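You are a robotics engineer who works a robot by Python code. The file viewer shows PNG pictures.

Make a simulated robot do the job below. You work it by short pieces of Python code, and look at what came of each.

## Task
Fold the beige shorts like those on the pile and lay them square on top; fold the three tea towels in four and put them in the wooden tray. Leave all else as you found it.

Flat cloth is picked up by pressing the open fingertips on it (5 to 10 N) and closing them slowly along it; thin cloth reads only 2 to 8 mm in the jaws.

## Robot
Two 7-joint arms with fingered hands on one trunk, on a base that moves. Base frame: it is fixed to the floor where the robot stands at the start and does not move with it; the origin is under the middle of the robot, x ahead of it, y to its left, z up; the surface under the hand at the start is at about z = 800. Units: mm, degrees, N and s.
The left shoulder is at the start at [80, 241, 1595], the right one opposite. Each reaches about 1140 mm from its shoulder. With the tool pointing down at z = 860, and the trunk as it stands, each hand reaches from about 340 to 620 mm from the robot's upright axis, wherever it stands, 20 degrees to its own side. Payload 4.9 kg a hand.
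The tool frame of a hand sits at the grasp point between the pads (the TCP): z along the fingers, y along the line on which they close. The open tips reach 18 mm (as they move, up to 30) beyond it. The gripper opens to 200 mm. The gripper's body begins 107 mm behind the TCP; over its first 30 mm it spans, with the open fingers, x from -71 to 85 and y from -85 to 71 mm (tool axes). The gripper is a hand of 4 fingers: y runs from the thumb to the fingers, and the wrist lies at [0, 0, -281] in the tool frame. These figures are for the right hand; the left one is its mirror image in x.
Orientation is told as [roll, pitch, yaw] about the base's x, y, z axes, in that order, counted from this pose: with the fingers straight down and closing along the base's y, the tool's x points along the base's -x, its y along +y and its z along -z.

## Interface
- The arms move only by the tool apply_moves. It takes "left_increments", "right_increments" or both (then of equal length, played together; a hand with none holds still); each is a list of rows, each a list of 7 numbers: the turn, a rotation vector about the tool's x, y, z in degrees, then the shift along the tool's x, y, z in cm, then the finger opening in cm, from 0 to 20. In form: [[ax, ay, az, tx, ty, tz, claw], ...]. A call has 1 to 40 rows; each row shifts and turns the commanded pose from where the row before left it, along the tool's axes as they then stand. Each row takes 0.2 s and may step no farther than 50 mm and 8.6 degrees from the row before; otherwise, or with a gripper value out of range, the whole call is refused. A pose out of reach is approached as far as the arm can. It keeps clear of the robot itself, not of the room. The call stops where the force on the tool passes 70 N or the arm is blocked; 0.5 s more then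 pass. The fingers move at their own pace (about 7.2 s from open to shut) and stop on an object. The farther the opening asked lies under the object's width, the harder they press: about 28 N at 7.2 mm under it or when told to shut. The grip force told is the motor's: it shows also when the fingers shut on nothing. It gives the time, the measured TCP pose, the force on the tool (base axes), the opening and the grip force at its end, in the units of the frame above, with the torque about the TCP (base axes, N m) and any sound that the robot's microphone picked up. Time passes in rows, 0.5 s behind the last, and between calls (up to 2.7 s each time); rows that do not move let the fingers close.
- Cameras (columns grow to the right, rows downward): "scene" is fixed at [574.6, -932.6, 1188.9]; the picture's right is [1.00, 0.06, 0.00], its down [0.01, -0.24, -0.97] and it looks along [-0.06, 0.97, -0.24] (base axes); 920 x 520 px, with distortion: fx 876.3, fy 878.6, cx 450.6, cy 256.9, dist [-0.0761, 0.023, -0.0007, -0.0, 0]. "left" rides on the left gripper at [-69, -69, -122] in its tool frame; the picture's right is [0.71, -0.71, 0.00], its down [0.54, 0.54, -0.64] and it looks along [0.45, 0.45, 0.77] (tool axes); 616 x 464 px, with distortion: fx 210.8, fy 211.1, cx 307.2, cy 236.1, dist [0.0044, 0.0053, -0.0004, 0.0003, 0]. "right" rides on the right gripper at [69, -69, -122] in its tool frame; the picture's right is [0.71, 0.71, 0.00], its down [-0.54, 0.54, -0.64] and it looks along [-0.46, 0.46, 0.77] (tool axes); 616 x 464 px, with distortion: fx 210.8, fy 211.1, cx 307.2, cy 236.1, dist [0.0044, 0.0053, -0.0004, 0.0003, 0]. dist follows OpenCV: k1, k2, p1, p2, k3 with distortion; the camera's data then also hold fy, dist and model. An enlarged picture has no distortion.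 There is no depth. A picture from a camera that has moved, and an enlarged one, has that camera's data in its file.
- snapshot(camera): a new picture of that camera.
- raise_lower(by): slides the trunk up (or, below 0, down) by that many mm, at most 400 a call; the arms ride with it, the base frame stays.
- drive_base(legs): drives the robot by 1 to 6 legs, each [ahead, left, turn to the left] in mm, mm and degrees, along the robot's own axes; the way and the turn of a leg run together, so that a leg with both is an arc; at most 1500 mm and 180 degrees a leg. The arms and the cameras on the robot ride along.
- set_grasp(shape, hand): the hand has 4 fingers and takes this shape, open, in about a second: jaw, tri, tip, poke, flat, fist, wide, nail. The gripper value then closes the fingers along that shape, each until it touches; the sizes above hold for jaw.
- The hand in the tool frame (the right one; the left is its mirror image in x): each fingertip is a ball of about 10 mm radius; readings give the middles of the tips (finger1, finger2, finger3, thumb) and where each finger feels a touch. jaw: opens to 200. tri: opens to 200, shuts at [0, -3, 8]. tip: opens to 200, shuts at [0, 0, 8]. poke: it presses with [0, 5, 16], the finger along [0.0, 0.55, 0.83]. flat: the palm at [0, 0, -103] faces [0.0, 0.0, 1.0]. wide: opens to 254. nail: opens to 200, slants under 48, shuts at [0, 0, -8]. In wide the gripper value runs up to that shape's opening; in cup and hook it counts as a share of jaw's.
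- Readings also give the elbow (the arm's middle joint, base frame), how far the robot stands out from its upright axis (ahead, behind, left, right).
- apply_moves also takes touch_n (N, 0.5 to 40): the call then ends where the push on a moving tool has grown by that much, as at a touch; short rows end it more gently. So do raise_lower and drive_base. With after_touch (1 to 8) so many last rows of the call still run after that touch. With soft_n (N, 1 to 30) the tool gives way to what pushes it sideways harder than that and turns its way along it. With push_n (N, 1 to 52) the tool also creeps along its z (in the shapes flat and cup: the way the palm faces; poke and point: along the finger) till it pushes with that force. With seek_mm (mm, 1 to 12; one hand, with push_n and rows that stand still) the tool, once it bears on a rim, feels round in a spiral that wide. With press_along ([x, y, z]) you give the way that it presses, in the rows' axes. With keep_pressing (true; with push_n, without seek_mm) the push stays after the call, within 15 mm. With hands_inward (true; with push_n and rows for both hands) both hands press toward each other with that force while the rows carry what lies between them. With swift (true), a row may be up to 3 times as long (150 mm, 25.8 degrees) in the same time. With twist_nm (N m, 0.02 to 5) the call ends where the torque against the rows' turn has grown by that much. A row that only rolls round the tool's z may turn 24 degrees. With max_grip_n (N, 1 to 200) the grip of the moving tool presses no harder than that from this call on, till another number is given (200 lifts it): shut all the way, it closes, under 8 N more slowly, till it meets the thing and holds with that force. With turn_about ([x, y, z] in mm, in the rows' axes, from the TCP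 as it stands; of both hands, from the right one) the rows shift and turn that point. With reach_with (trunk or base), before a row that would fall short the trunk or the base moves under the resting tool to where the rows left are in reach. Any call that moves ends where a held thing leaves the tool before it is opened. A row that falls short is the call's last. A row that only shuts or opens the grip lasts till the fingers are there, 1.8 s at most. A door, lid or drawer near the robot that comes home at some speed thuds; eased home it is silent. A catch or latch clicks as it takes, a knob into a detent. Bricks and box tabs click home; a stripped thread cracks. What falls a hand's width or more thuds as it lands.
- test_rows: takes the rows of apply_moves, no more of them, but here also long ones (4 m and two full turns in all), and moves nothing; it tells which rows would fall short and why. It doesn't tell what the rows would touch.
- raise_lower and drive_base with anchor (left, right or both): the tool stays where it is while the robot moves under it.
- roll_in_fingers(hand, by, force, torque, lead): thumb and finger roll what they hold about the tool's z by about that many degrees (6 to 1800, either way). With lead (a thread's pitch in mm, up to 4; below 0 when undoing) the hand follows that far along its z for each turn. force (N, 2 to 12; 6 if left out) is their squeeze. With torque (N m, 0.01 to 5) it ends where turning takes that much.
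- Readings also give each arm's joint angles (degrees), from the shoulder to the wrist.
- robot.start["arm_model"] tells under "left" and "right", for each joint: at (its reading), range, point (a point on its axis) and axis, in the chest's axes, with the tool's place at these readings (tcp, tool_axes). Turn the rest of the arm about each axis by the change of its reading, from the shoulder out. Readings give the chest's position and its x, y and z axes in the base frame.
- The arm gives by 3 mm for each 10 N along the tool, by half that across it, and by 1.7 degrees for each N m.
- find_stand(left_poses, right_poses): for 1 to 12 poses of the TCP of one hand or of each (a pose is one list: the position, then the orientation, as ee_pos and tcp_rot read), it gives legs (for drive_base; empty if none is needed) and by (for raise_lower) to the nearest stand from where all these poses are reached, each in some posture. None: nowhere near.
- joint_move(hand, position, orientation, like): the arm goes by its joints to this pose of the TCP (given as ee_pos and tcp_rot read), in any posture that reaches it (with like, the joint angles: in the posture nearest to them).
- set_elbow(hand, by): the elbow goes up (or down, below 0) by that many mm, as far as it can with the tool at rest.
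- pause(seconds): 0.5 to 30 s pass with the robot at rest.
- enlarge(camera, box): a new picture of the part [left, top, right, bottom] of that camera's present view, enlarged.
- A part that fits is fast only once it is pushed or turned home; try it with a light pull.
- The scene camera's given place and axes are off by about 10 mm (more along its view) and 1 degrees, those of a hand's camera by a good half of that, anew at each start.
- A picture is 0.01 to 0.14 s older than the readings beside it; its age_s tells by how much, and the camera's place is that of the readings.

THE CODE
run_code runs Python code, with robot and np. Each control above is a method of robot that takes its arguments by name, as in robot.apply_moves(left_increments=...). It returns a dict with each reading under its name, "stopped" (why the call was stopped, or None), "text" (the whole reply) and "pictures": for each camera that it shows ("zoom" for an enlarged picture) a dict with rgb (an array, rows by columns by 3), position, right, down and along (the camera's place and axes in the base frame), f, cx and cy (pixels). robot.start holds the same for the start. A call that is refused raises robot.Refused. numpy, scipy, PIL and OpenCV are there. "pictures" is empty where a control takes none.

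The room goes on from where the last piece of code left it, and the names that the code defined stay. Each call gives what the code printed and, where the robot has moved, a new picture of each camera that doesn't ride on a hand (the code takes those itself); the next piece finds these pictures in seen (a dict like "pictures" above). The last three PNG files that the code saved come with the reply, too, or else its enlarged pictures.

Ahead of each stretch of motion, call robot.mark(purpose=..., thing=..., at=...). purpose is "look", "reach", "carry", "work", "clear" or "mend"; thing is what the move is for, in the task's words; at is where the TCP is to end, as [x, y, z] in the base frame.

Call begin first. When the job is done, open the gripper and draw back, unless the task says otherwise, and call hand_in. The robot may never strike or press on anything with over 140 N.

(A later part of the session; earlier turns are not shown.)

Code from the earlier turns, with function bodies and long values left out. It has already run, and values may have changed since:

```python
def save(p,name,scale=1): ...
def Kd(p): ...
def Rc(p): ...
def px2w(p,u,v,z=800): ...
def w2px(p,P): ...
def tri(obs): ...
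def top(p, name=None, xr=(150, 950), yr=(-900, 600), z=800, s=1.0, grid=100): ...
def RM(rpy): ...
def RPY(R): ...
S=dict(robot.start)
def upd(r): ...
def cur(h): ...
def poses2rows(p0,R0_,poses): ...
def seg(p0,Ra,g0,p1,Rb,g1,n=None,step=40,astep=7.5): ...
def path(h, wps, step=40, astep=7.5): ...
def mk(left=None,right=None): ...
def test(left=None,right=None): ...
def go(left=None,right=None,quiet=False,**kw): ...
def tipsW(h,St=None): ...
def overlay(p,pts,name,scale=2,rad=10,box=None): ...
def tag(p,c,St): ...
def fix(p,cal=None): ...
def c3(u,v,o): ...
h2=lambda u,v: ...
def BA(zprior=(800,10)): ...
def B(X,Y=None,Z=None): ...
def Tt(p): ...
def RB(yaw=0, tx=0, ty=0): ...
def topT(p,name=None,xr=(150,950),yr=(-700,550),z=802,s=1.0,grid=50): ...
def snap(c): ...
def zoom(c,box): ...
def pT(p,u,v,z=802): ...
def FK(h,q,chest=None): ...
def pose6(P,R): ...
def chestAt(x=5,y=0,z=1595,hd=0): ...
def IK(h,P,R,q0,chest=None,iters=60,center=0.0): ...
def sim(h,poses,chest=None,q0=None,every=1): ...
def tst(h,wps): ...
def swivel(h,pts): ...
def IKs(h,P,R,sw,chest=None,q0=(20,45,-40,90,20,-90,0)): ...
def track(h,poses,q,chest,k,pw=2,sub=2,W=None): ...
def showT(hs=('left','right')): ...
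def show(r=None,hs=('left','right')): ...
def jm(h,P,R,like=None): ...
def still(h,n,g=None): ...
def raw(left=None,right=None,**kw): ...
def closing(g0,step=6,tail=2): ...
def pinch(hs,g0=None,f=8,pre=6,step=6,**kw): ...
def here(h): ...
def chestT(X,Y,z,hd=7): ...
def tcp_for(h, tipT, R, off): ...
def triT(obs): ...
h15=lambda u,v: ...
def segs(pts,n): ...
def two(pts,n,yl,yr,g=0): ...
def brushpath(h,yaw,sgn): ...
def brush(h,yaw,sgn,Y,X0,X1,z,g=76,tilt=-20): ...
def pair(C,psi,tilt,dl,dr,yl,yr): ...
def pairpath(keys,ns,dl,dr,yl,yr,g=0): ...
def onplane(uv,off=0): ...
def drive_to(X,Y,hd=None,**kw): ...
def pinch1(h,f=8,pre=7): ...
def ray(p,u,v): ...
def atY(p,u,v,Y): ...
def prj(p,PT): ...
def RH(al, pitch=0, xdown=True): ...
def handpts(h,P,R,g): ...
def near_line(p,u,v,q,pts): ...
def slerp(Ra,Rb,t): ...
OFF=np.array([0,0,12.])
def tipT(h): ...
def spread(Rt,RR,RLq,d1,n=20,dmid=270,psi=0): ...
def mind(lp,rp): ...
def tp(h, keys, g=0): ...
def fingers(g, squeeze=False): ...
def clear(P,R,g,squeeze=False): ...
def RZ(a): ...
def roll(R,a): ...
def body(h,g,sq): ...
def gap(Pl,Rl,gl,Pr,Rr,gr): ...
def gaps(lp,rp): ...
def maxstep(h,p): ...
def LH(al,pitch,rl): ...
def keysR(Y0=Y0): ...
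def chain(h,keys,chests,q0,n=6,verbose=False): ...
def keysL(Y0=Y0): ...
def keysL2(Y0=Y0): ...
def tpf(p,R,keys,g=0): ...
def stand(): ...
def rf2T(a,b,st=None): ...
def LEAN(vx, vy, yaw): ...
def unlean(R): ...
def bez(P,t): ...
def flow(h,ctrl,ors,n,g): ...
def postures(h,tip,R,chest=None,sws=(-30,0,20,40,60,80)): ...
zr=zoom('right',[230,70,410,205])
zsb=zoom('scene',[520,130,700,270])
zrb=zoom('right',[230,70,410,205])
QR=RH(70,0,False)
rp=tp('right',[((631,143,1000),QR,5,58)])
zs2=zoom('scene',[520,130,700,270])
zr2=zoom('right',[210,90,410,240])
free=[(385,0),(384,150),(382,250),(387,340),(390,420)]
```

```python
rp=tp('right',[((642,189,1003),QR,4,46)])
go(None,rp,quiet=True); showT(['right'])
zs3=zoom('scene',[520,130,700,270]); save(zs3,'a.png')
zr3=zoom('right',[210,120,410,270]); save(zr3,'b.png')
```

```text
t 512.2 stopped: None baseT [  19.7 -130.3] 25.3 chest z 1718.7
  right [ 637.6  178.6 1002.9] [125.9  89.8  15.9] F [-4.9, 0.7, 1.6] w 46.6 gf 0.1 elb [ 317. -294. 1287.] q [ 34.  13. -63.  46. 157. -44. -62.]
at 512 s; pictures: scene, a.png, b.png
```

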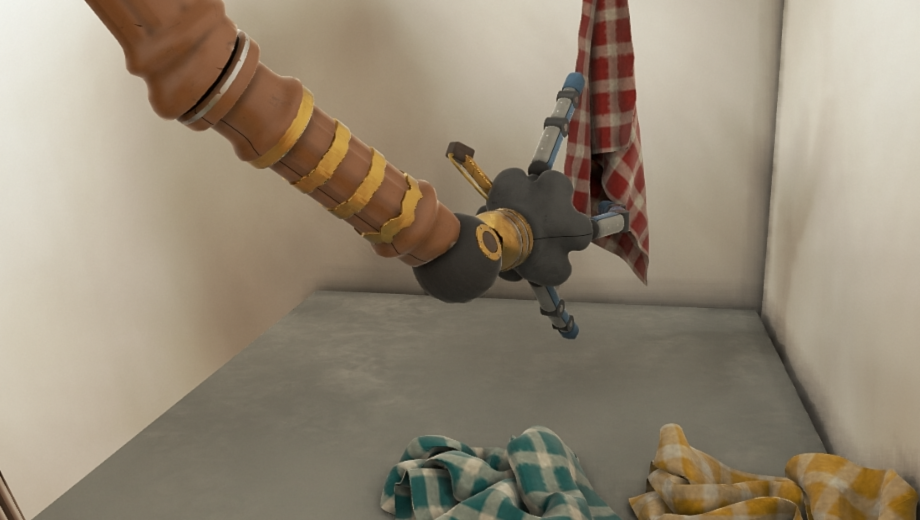

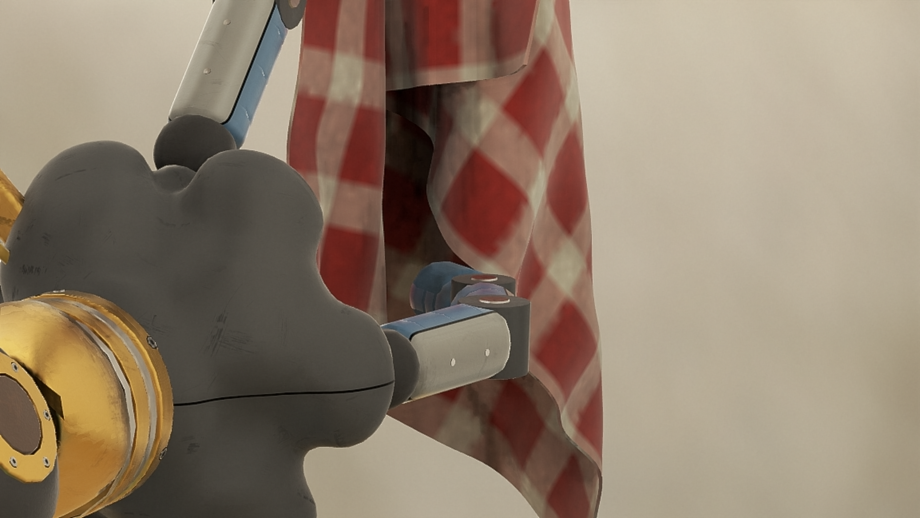

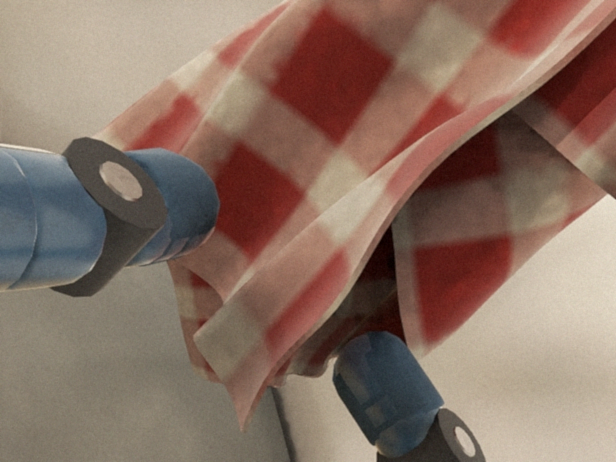

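```python
print('corner',triT([(zr,212,368),(zr2,245,366),(zr3,243,431)]),triT([(zr2,245,366),(zr3,243,431)]))
print('bend',triT([(zr,174,320),(zr2,202,305),(zr3,194,336)]))
print('edge',triT([(zr2,338,212),(zr3,375,240)]))
print(tipT('right'),prj(zr3,tipT('right')))
for d in (0,8,16): print(d,prj(zr3,tipT('right')+d*np.array([.34,.94,0])))
```

```text
corner (array([630., 154., 991.]), array([1.4, 0.5, 1.1])) (array([628., 153., 992.]), array([0.4, 0.4]))
bend (array([629., 184., 983.]), array([0.5, 0.4, 0.2]))
edge (array([ 630.,  173., 1031.]), array([1., 1.]))
[ 641.7  189.9 1002.9] [287.1 287.3]
0 [287.1 287.3]
8 [287.5 269.2]
16 [287.8 252.5]
at 512 s; pictures: none, as the robot has not moved
```

```python
rp=tp('right',[((634,185,1008),QR,2,30)])
rp=rp+[(rp[-1][0],rp[-1][1],0)]*3
go(None,rp,quiet=True); showT(['right']); print(S['right_fingertips'])
zr4=zoom('right',[210,120,410,270]); save(zr4,'b.png')
```

```text
t 515.6 stopped: None baseT [  19.7 -130.3] 25.3 chest z 1718.4
  right [ 629.6  173.  1008.7] [112.2  89.8   2.2] F [-5.1, 0.0, 1.6] w 0.0 gf 27.8 elb [ 293. -297. 1280.] q [ 38.   9. -61.  50. 147. -44. -57.]
[[122.2, -0.5, 4.0], [1.2, 6.4, 11.4], [-122.3, -0.1, 4.3], [-0.3, -8.2, 10.6]]
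at 516 s; pictures: scene, b.png
```

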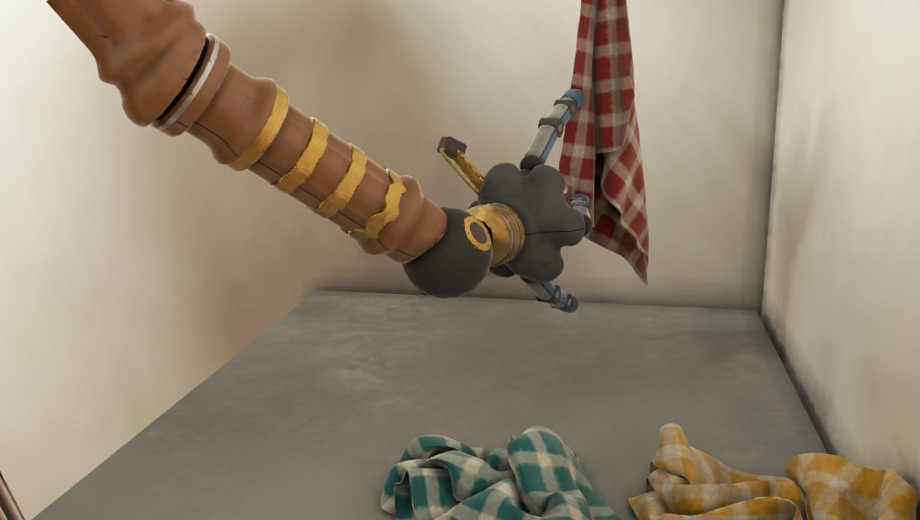

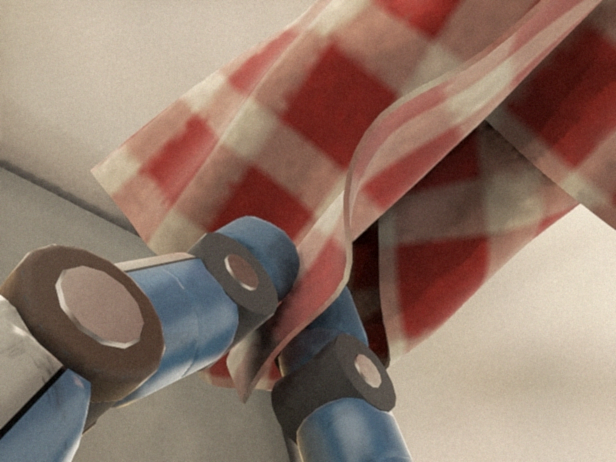

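```python
lp,rp=spread((742,75,1165),RB(0,0,15),RB(0,15,0),335,n=24,dmid=290,psi=90)
print(gaps(lp,rp),maxstep('left',lp),maxstep('right',rp))
sim('right',rp,every=4); sim('left',lp,every=4)
print(test(lp,rp)['text'][:0])
```

```text
[131, 135, 140, 143, 138, 135, 124, 120, 124, 134, 141, 142, 144, 146, 147, 149, 147, 134, 121, 108, 95, 83, 73, 66] (19, np.float64(4.9)) (10, np.float64(5.1))
right [ 635.  168. 1016.] err 0 0 q [ 42.  10. -64.  52. 140. -43. -53.] elbT [ 300. -306. 1282.]
right [ 655.  150. 1044.] err 0 0 q [ 56.  16. -78.  63. 114. -43. -37.] elbT [ 333. -348. 1292.]
right [ 675.  132. 1072.] err 0 0 q [ 57.  28. -86.  71. 101. -44. -27.] elbT [ 399. -391. 1325.]
right [ 694.  116. 1101.] err 0 0 q [ 54.  40. -91.  76.  91. -48. -20.] elbT [ 471. -414. 1378.]
right [ 712.   99. 1129.] err 0 0 q [ 49.  52. -95.  81.  83. -53. -16.] elbT [ 532. -415. 1438.]
right [ 729.   84. 1156.] err 0 0 q [ 44.  61. -98.  84.  77. -60. -15.] elbT [ 578. -399. 1499.]
right [ 742.   72. 1177.] err 0 0 q [  40.   68. -100.   86.   72.  -65.  -16.] elbT [ 603. -380. 1542.]
left [ 630.  206. 1339.] err 0 0 q [ 80. -56. -61. 120.  29. -34.  92.] elbT [ 117. -216. 1452.]
left [ 566.  187. 1336.] err 0 0 q [ 74. -53. -57. 131.  20. -53.  90.] elbT [  78. -214. 1433.]
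left [ 514.  166. 1322.] err 0 0 q [ 69. -48. -55. 139.  12. -69.  86.] elbT [  46. -193. 1403.]
left [ 472.  144. 1300.] err 0 0 q [ 64. -43. -56. 142.   5. -83.  81.] elbT [  21. -164. 1373.]
left [ 439.  121. 1267.] err 0 0 q [ 59. -37. -58. 141.  -4. -92.  75.] elbT [  -2. -134. 1349.]
left [ 414.   95. 1221.] err 0 0 q [ 53. -32. -60. 137. -14. -98.  69.] elbT [ -22. -104. 1330.]
left [ 404.   75. 1177.] err 0 0 q [  48.  -29.  -63.  130.  -21. -100.   66.] elbT [ -31.  -80. 1318.]
every row is in reach
left fingertips at the last pose, as now bent (base frame): [[534.0, 9.0, 1209.0], [413.0, 30.0, 1165.0], [301.0, 37.0, 1141.0], [412.0, 16.0, 1167.0]]
right fingertips at the last pose, as now bent (base frame): [[631.0, -3.0, 1170.0], [746.0, -8.0, 1166.0], [860.0, -31.0, 1170.0], [745.0, -23.0, 1163.0]]
at 516 s; pictures: scene
```

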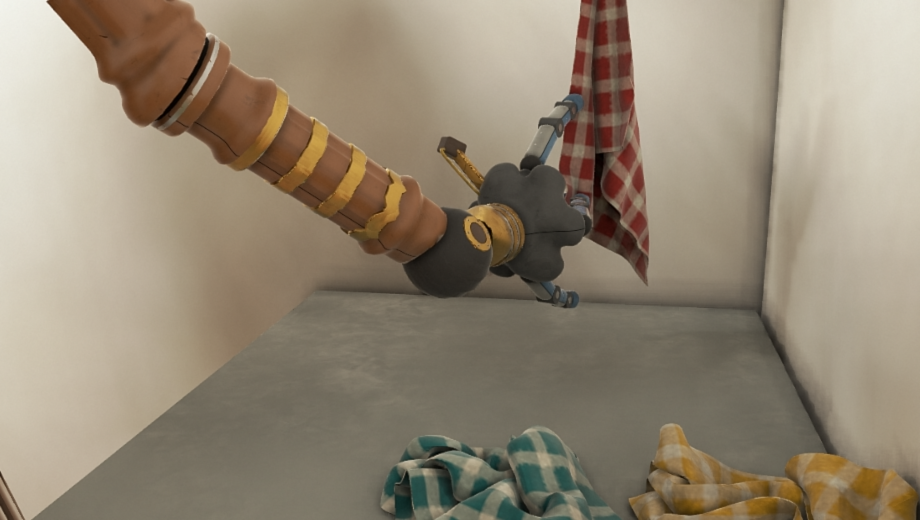

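```python
lp,rp=spread((732,75,1165),RB(0,0,15),RB(0,15,0),333,n=22,dmid=290,psi=90)
robot.mark(purpose="work",thing="red tea towel",at=list(B(732,75,1165)))
go(lp,rp,quiet=True); showT(); print(S['left_fingertips'],S['right_fingertips'])
pr=snap('right'); save(pr,'c.png'); pl=snap('left'); save(pl,'b.png')
```

```text
t 521.3 stopped: None baseT [  19.7 -130.3] 25.3 chest z 1718.9
  left [ 397.9   76.5 1182.1] [ -1.  -16.    1.8] F [0.4, -0.6, -1.6] w 0.0 gf 28.0 elb [  94. -266. 1519.] q [ 75. -66. -57. 133. -36. -78.  27.]
  right [ 732.4   71.9 1176.4] [15.   0.3 -0.2] F [-3.0, -0.6, 0.9] w 0.0 gf 27.8 elb [ 598. -386. 1533.] q [  41.   66. -100.   89.   70.  -66.  -14.]
[[-129.1, 0.0, 1.6], [-1.1, 5.9, 11.1], [115.8, 0.1, 5.6], [0.2, -8.3, 9.5]] [[116.1, 0.1, 6.2], [5.7, 9.1, 12.0], [-115.4, -0.4, 5.7], [-0.2, -4.6, 8.8]]
at 522 s; pictures: scene, c.png, b.png
```

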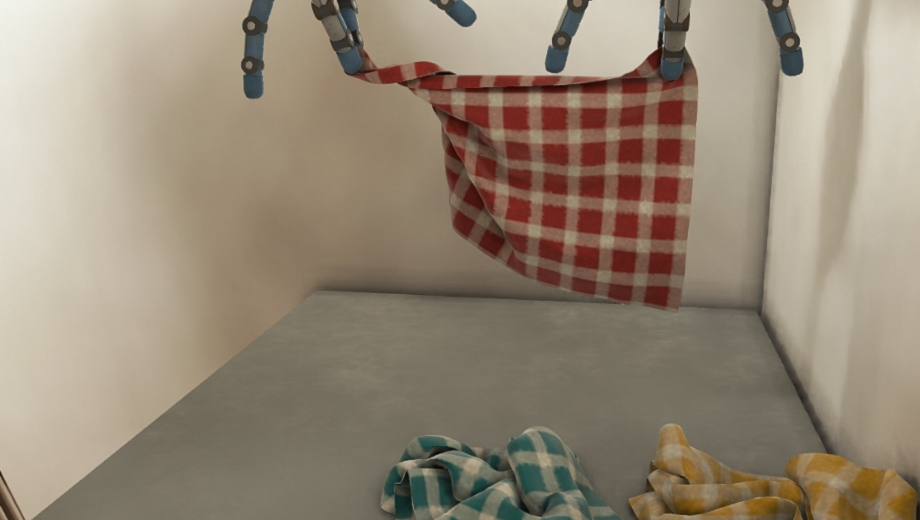

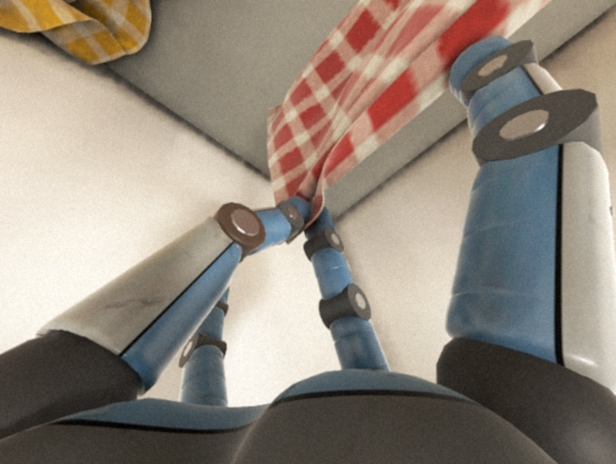

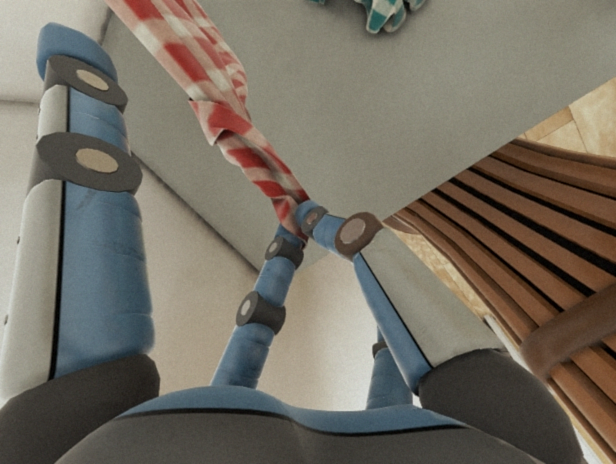

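```python
zs=zoom('scene',[330,20,560,150]); save(zs,'a.png')
zl=zoom('left',[130,50,370,250]); save(zl,'b.png')
zs_=zoom('scene',[330,20,740,320]); save(zs_,'c.png')
```

```text
at 523 s; pictures: a.png, b.png, c.png
```

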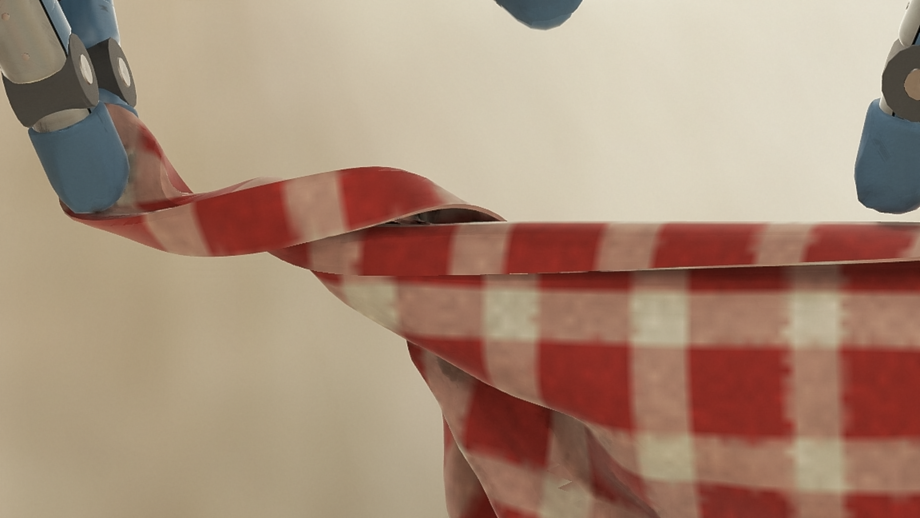

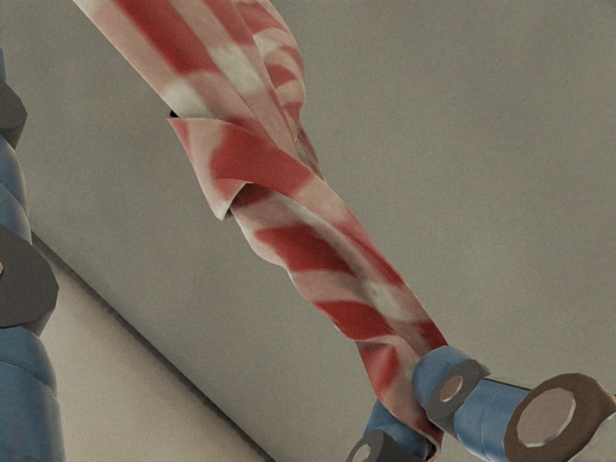

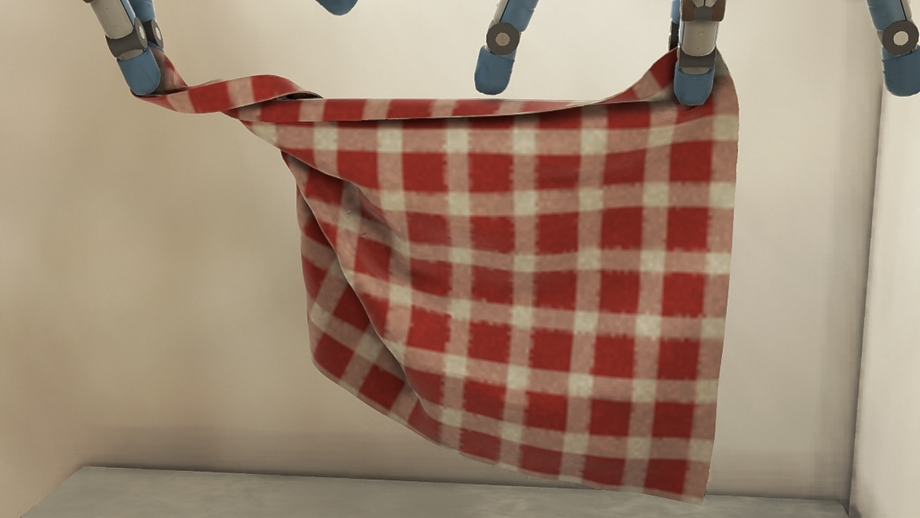

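```python
oL=np.array(unlean(RH(-8,0)));print(oL,unlean(cur('left')[1]))
n=18
rp=flow('right',[(690,85,1290),(660,95,1340)],[np.array([0,15,0])],n,0)
lp=flow('left',[(450,85,1090),(600,95,1025)],[oL],n,0)
print([round(np.linalg.norm((a[0]+a[1]@OFF)-(b[0]+b[1]@OFF))) for a,b in zip(lp,rp)])
print(gaps(lp,rp),maxstep('left',lp),maxstep('right',rp))
sim('right',rp,every=4); sim('left',lp,every=4)
print(test(lp,rp)['text'][:0])
```

```text
[ 89.1 -12.5  -8. ] (np.float64(16.022286751361325), np.float64(-0.5100946658101283), np.float64(1.6594556680615973))
[321, 312, 304, 298, 292, 287, 284, 282, 281, 281, 282, 285, 288, 293, 298, 305, 312, 321]
[55, 45, 37, 32, 31, 34, 39, 48, 57, 69, 81, 94, 107, 121, 135, 150, 166, 176] (18, np.float64(4.1)) (14, np.float64(0.0))
right [ 728.   73. 1190.] err 0 0 q [ 41.  67. -99.  90.  71. -67. -14.] elbT [ 602. -387. 1537.]
right [ 710.   77. 1240.] err 0 0 q [ 42.  70. -97.  96.  72. -71.  -9.] elbT [ 609. -395. 1559.]
right [ 693.   82. 1283.] err 0 0 q [ 42.  72. -95. 100.  73. -73.  -6.] elbT [ 616. -398. 1578.]
right [ 678.   86. 1318.] err 0 0 q [ 42.  74. -93. 104.  75. -76.  -2.] elbT [ 621. -397. 1595.]
right [ 663.   91. 1346.] err 0 0 q [ 42.  76. -92. 107.  76. -78.   0.] elbT [ 625. -395. 1608.]
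right [ 660.   92. 1352.] err 0 0 q [ 41.  76. -91. 107.  76. -78.   1.] elbT [ 626. -394. 1611.]
left [ 403.   78. 1173.] err 0 0 q [ 73. -64. -55. 132. -29. -77.  27.] elbT [  84. -261. 1501.]
left [ 429.   82. 1137.] err 0 0 q [ 68. -58. -44. 128.  -1. -69.  20.] elbT [  40. -238. 1454.]
left [ 466.   87. 1101.] err 0 0 q [ 63. -49. -37. 118.  27. -60.  10.] elbT [   4. -197. 1403.]
left [ 513.   91. 1067.] err 0 0 q [ 59. -39. -35. 101.  57. -51.  -9.] elbT [ -10. -136. 1351.]
left [ 572.   96. 1033.] err 0 0 q [ 68. -28. -45.  75.  90. -52. -39.] elbT [  31.  -58. 1309.]
left [ 588.   97. 1025.] err 0 0 q [ 75. -25. -52.  67.  98. -55. -47.] elbT [  51.  -33. 1302.]
left hand would fall short: row 1, 2, 3, 4, 5, 6, 7, 8, 9, 10, 11, 12, 13, 14, 15, 16, 17, 18 (row 1: the arm would meet the robot's body; short by 10.0 mm and 4.0 degrees; another posture of the arm reaches the last pose; with reach_with the robot looks for a place from which the rows are in reach)
left fingertips at the last pose, as now bent (base frame): [[596.0, 23.0, 1154.0], [608.0, 26.0, 1026.0], [601.0, 21.0, 909.0], [603.0, 13.0, 1025.0]]
right fingertips at the last pose, as now bent (base frame): [[552.0, 26.0, 1345.0], [662.0, 23.0, 1342.0], [781.0, -1.0, 1346.0], [665.0, 9.0, 1341.0]]
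at 523 s; pictures: scene
```

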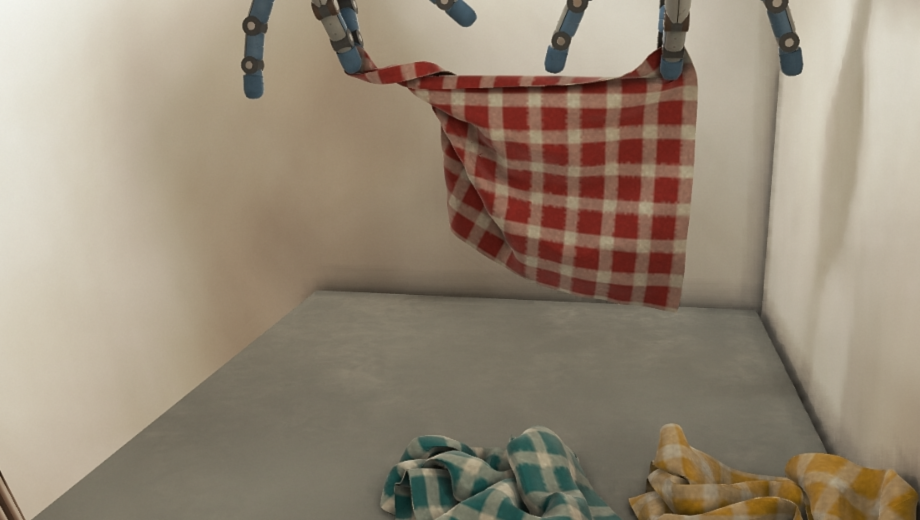

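```python
o0=np.array(unlean(cur('left')[1]))
def tst2(lp,rp):
    import io,contextlib
    f=io.StringIO()
    with contextlib.redirect_stdout(f): r=test(lp,rp)
    return [l for l in r['text'].split('\n') if 'short' in l or 'every row' in l]
for nm,rc,lc,lo in [('a',[(735,110,1380),(700,140,1345)],[(450,110,1170),(540,140,1050),(650,140,1025)],[o0,oL]),
                    ('b',[(735,130,1400),(720,170,1345)],[(440,130,1140),(560,170,1030),(670,170,1025)],[o0,o0,oL]),
                    ('c',[(735,75,1400),(720,90,1345)],[(440,76,1140),(560,80,1030),(670,90,1025)],[o0,o0,oL])]:
    n=22
    rp=flow('right',rc,[np.array([0,15,0])],n,0);lp=flow('left',lc,lo,n,0)
    print(nm,max([round(np.linalg.norm((a[0]+a[1]@OFF)-(b[0]+b[1]@OFF))) for a,b in zip(lp,rp)]),min(gaps(lp,rp)),maxstep('left',lp),maxstep('right',rp))
    print(tst2(lp,rp))
```

```text
a 327 39 (16, np.float64(6.6)) (19, np.float64(0.0))
['every row is in reach']
b 339 46 (16, np.float64(9.7)) (21, np.float64(0.0))
['every row is in reach']
c 339 46 (16, np.float64(9.7)) (21, np.float64(0.0))
['every row is in reach']
at 523 s; pictures: scene
```

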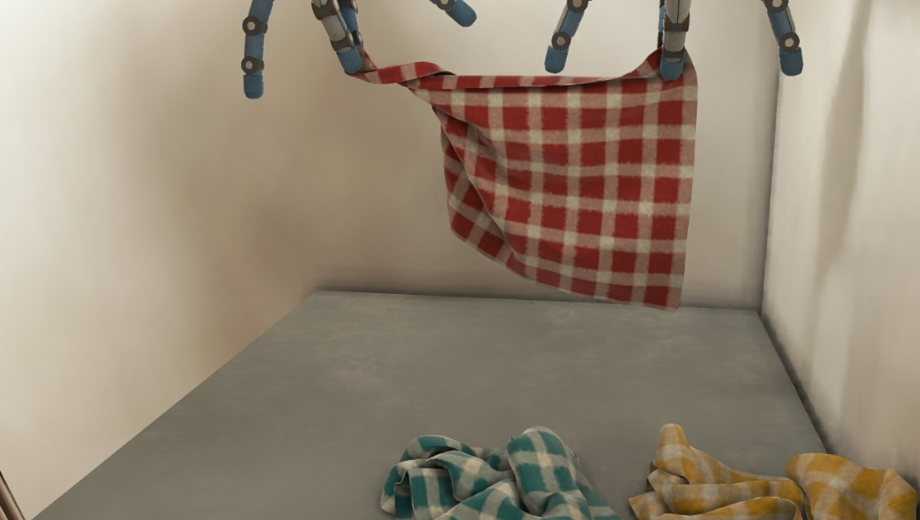

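```python
n=22
rp=flow('right',[(735,110,1380),(700,140,1345)],[np.array([0,15,0])],n,0)
lp=flow('left',[(450,110,1170),(530,140,1060),(605,140,1035)],[o0,oL],n,0)
t_=tst2(lp,rp);dm=max([round(np.linalg.norm((a[0]+a[1]@OFF)-(b[0]+b[1]@OFF))) for a,b in zip(lp,rp)]);print(t_,dm,min(gaps(lp,rp)))
if t_==['every row is in reach'] and dm<332:
    robot.mark(purpose="mend",thing="red tea towel",at=list(B(605,140,1035)))
    go(lp,rp,quiet=True); showT(); print(S['left_fingertips'],S['right_fingertips'])
    ps=snap('scene'); save(ps,'a.png'); pl=snap('left'); save(pl,'b.png')
```

```text
['every row is in reach'] 329 40
t 529.0 stopped: None baseT [  19.7 -130.3] 25.3 chest z 1718.7
  left [ 593.8  141.4 1034.8] [ 167.2  -89.9 -175.6] F [0.6, -3.1, -2.5] w 0.0 gf 28.0 elb [  65.  -22. 1301.] q [ 81. -24. -53.  68.  92. -59. -42.]
  right [ 700.4  138.2 1355.3] [15.3 -0.1 -0. ] F [-1.8, -1.4, 0.9] w 0.0 gf 27.5 elb [ 633. -347. 1620.] q [ 36.  77. -89.  98.  78. -77.  -3.]
[[-129.1, 0.0, 1.6], [-2.4, 6.9, 11.0], [115.8, 0.1, 5.6], [0.2, -8.3, 9.5]] [[116.1, 0.1, 6.2], [5.7, 9.1, 12.0], [-115.4, -0.4, 5.7], [-0.2, -4.6, 8.8]]
at 529 s; pictures: scene, a.png, b.png
```

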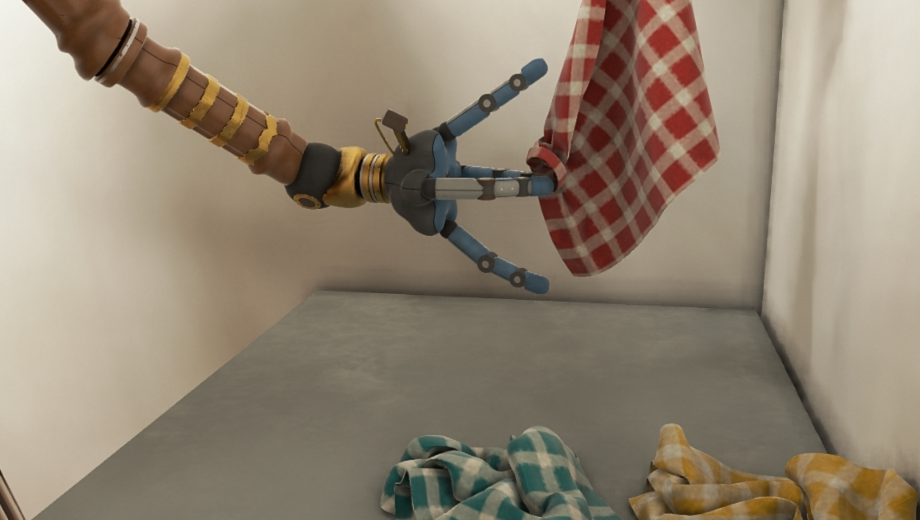

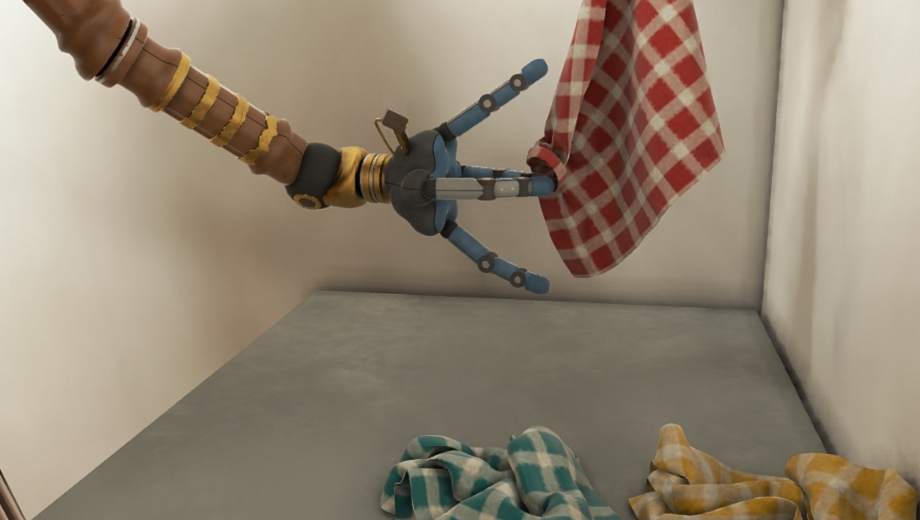

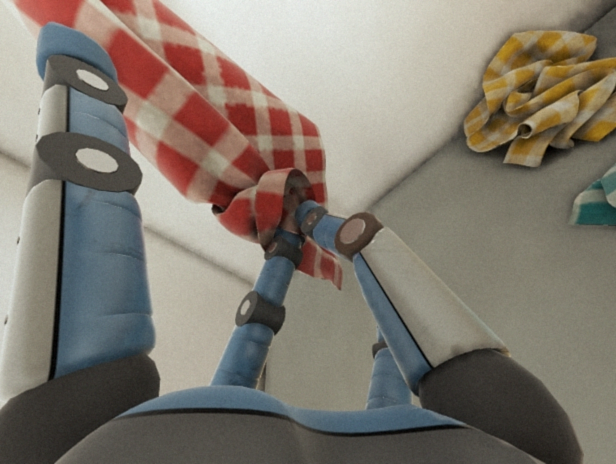

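```python
raw(left=still('left',3,45))
pl=snap('left'); save(pl,'b.png')
```

```text
t 533.3 stopped: None baseT [  19.7 -130.3] 25.3 chest z 1718.7
  left [ 593.3  140.5 1035. ] [-174.   -89.9  165.7] F [0.6, -2.4, -2.0] w 37.4 gf 1.1 elb [  65.  -23. 1301.] q [ 81. -24. -52.  69.  92. -59. -42.]
at 533 s; pictures: scene, b.png
```

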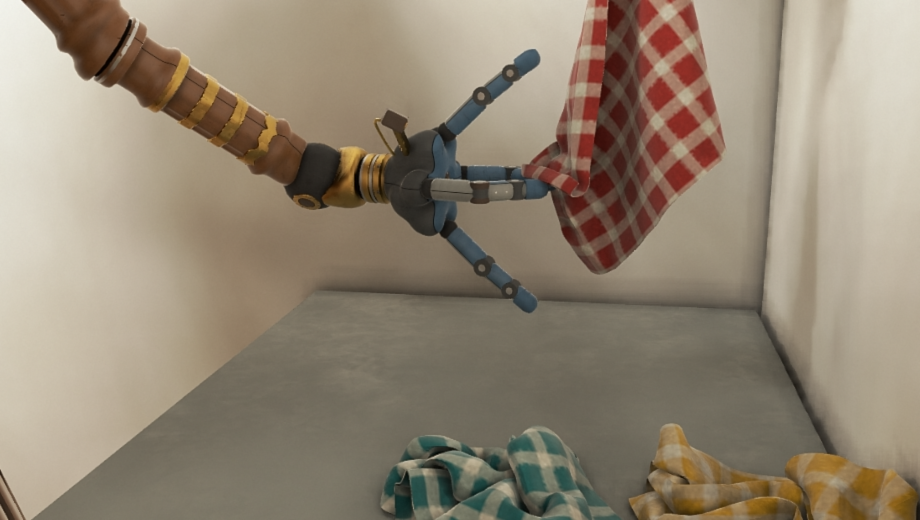

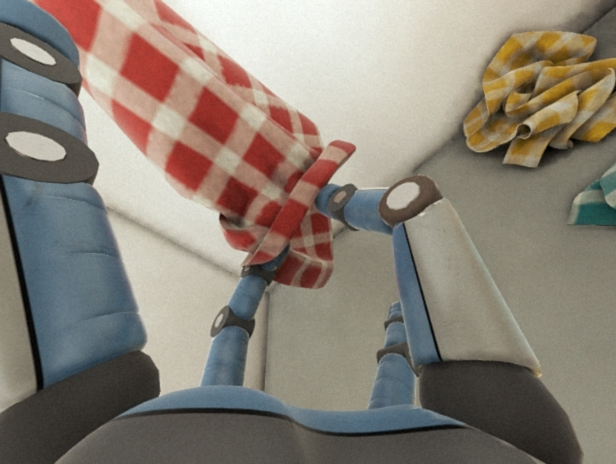

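```python
ps=snap('scene'); save(ps,'a.png'); pl=snap('left'); save(pl,'b.png'); pr=snap('right'); save(pr,'c.png')
```

```text
at 535 s; pictures: a.png, b.png, c.png
```

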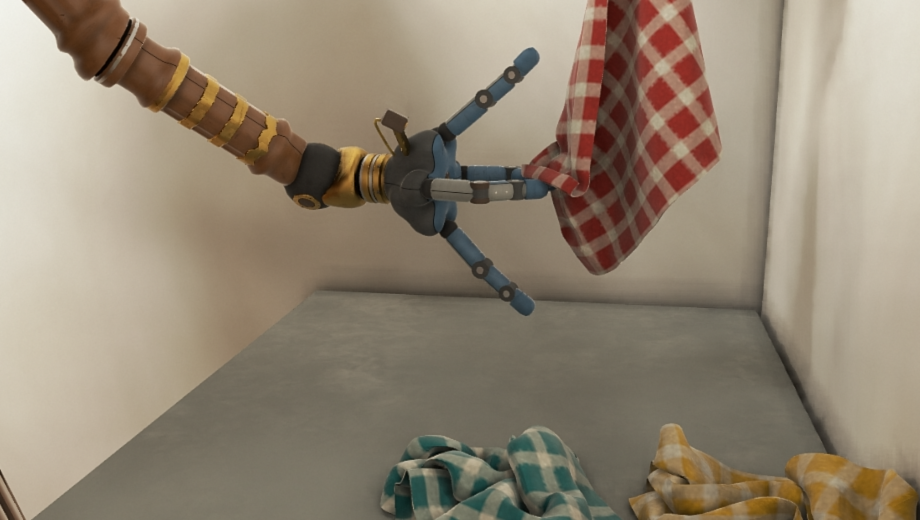

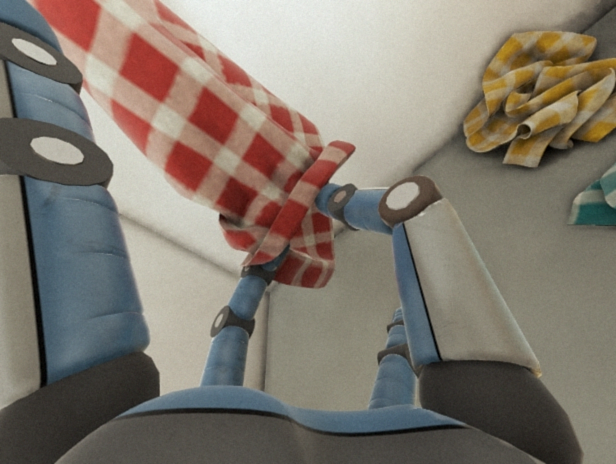

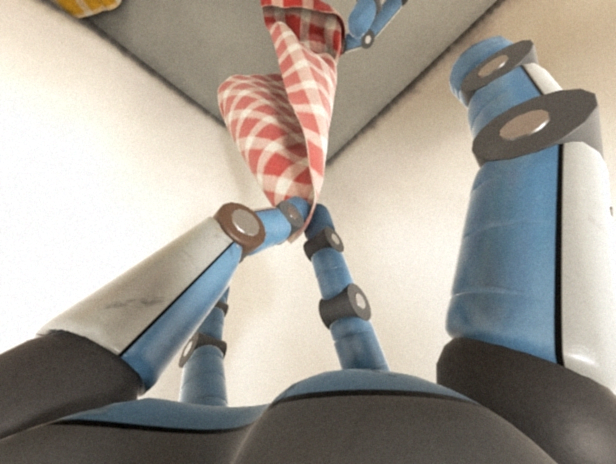

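```python
robot.mark(purpose="mend",thing="red tea towel",at=list(B(555,147,1005)))
lp=tp('left',[((555,147,1005),RH(-8,0),4,40)],40)
print(tst2(lp,None))
go(lp,None,quiet=True); showT(['left'])
```

```text
['every row is in reach']
t 536.7 stopped: None baseT [  19.7 -130.3] 25.3 chest z 1718.7
  left [ 542.8  148.5 1005.8] [-176.6  -89.8  168.4] F [0.1, -2.5, -2.0] w 40.6 gf 0.1 elb [  51.  -19. 1297.] q [ 77. -24. -44.  66.  93. -64. -45.]
at 537 s; pictures: scene
```

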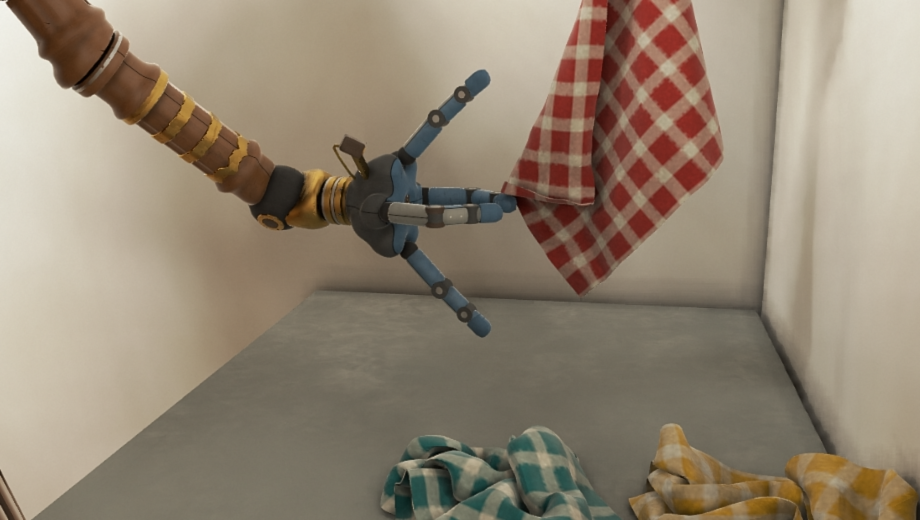

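```python
ps=snap('scene'); save(ps,'a.png'); pl=snap('left'); save(pl,'b.png'); pr=snap('right'); save(pr,'c.png')
```

```text
at 538 s; pictures: a.png, b.png, c.png
```

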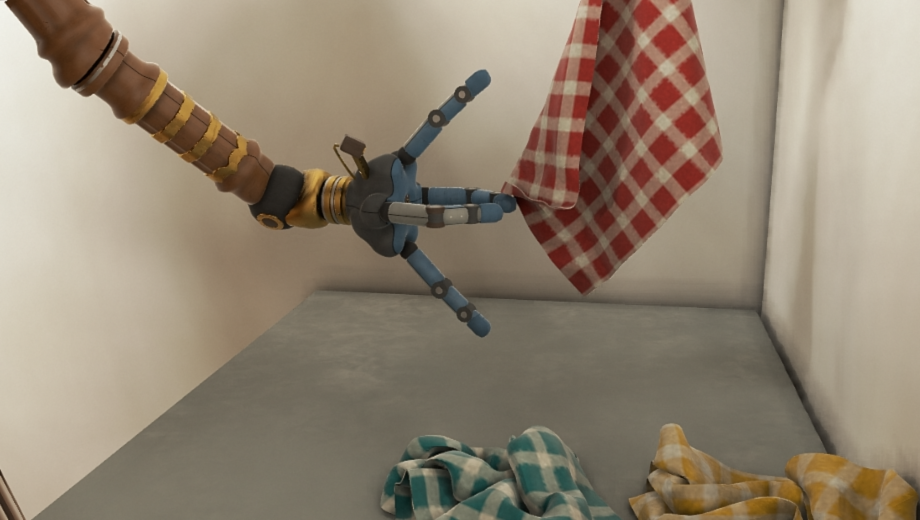

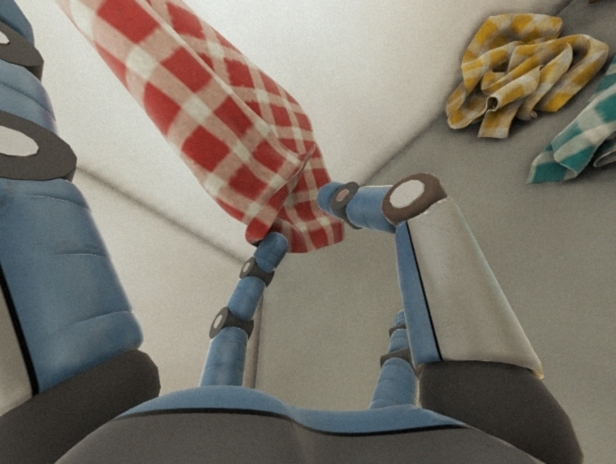

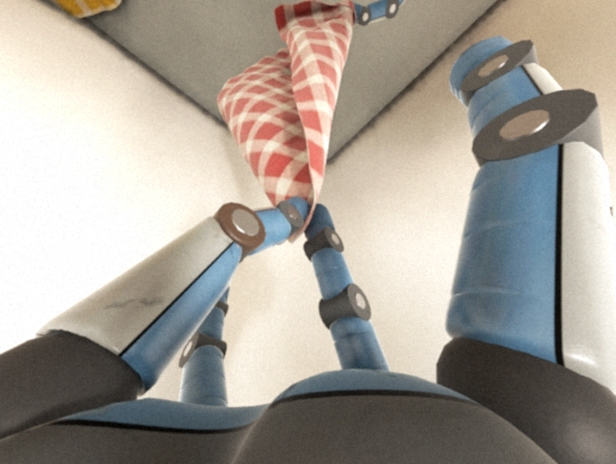

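```python
zs=zoom('scene',[460,130,640,260]); save(zs,'a.png')
zl=zoom('left',[200,120,380,270]); save(zl,'b.png')
zr=zoom('right',[250,0,410,100]); save(zr,'c.png')
```

```text
at 540 s; pictures: a.png, b.png, c.png
```

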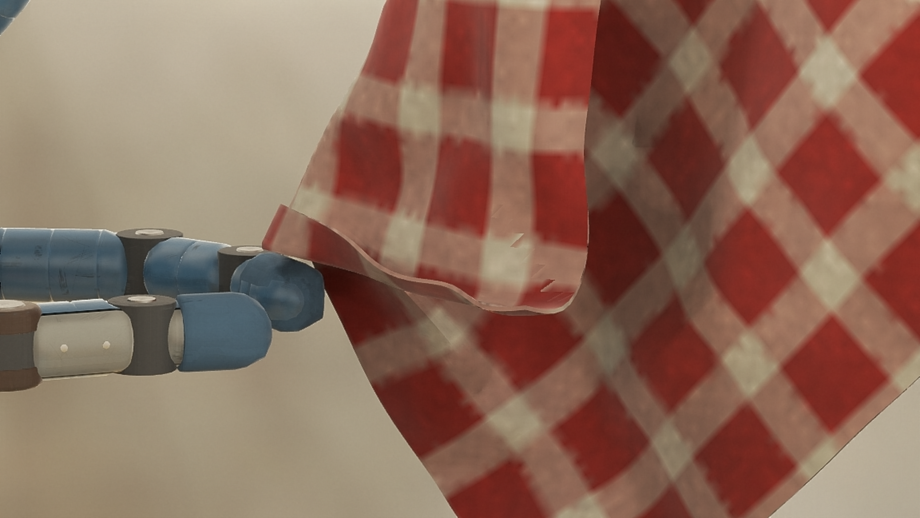

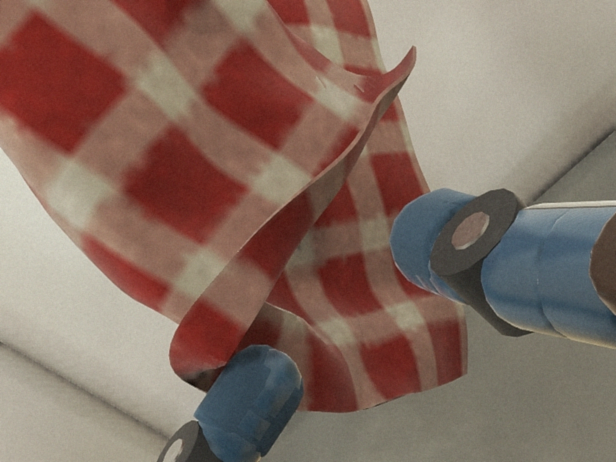

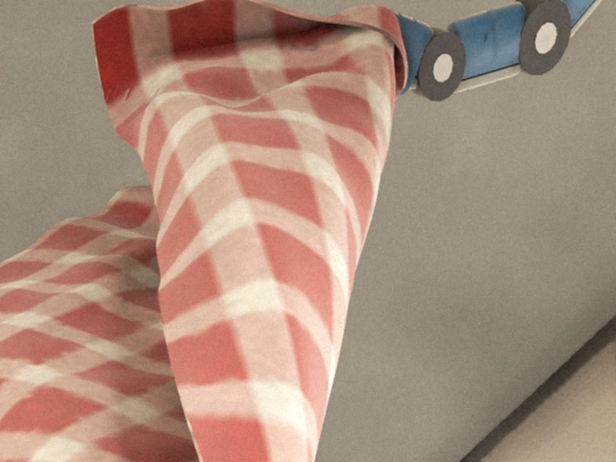

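```python
robot.mark(purpose="mend",thing="red tea towel",at=list(B(700,150,1375)))
rp=tp('right',[((705,145,1375),RB(-15,0,15),4),((700,150,1375),RB(-90,0,15),11)])
print(tst2(None,rp))
go(None,rp,quiet=True); showT(['right'])
```

```text
['every row is in reach']
t 544.4 stopped: None baseT [  19.7 -130.3] 25.3 chest z 1718.4
  right [ 699.7  146.2 1387.9] [ -0.1  14.8 -89.8] F [-1.4, 0.0, 1.3] w 0.0 gf 27.7 elb [ 630. -333. 1605.] q [ 34.  75. -82.  97.  76. -85.  86.]
at 544 s; pictures: scene
```

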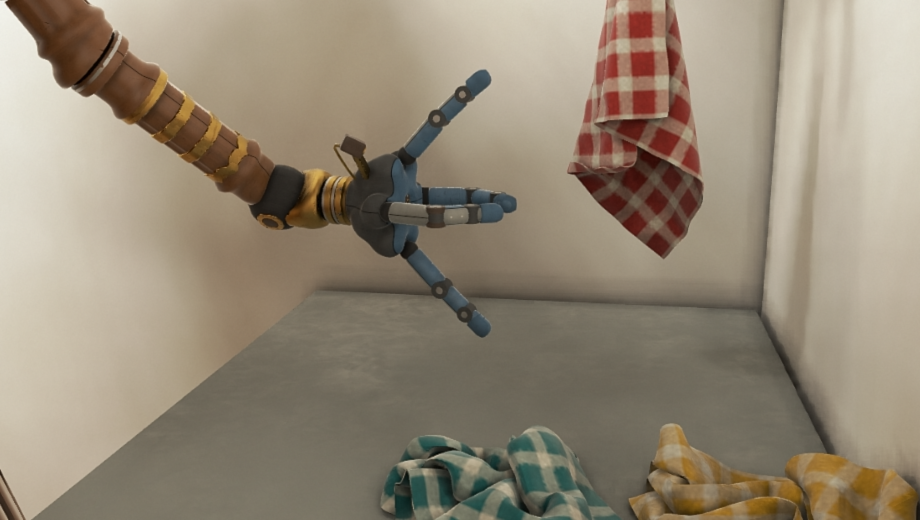

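```python
ps=snap('scene'); save(ps,'a.png'); pl=snap('left'); save(pl,'b.png'); pr=snap('right'); save(pr,'c.png')
```

```text
at 546 s; pictures: a.png, b.png, c.png
```

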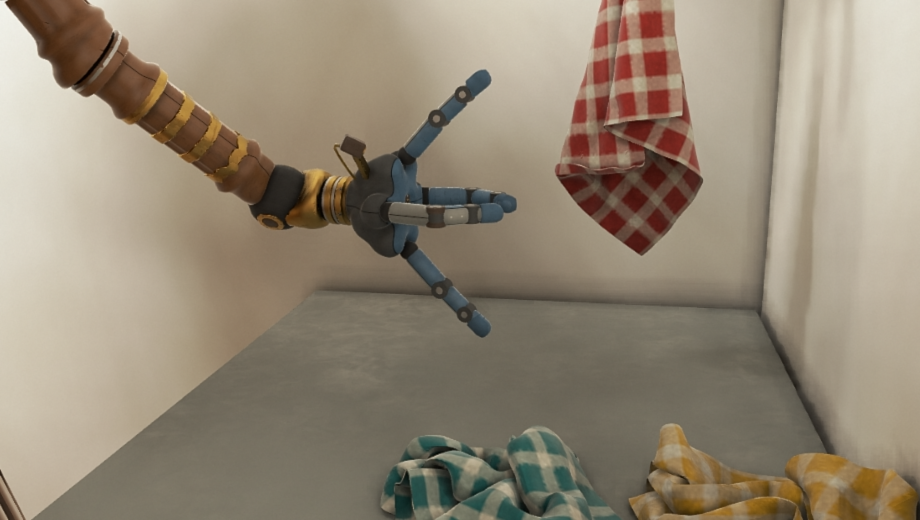

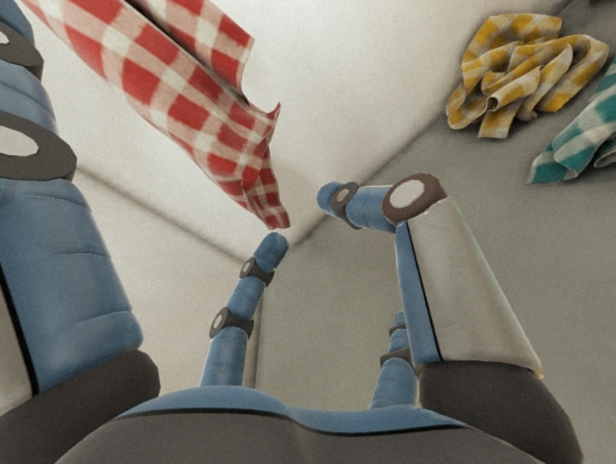

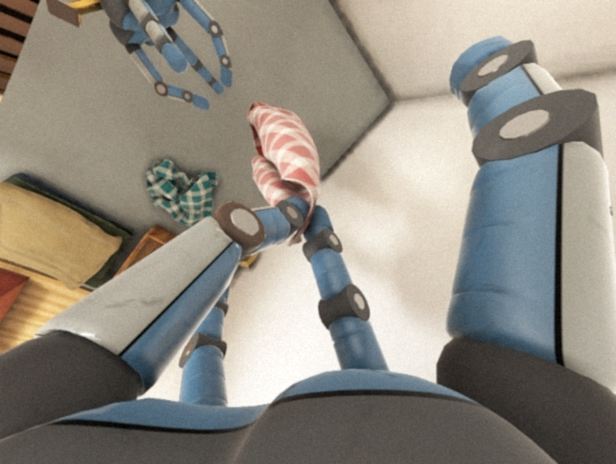

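```python
zs=zoom('scene',[540,90,720,220]); save(zs,'a.png')
zl=zoom('left',[170,20,350,240]); save(zl,'b.png')
zr=zoom('right',[220,90,350,220]); save(zr,'c.png')
```

```text
at 549 s; pictures: a.png, b.png, c.png
```

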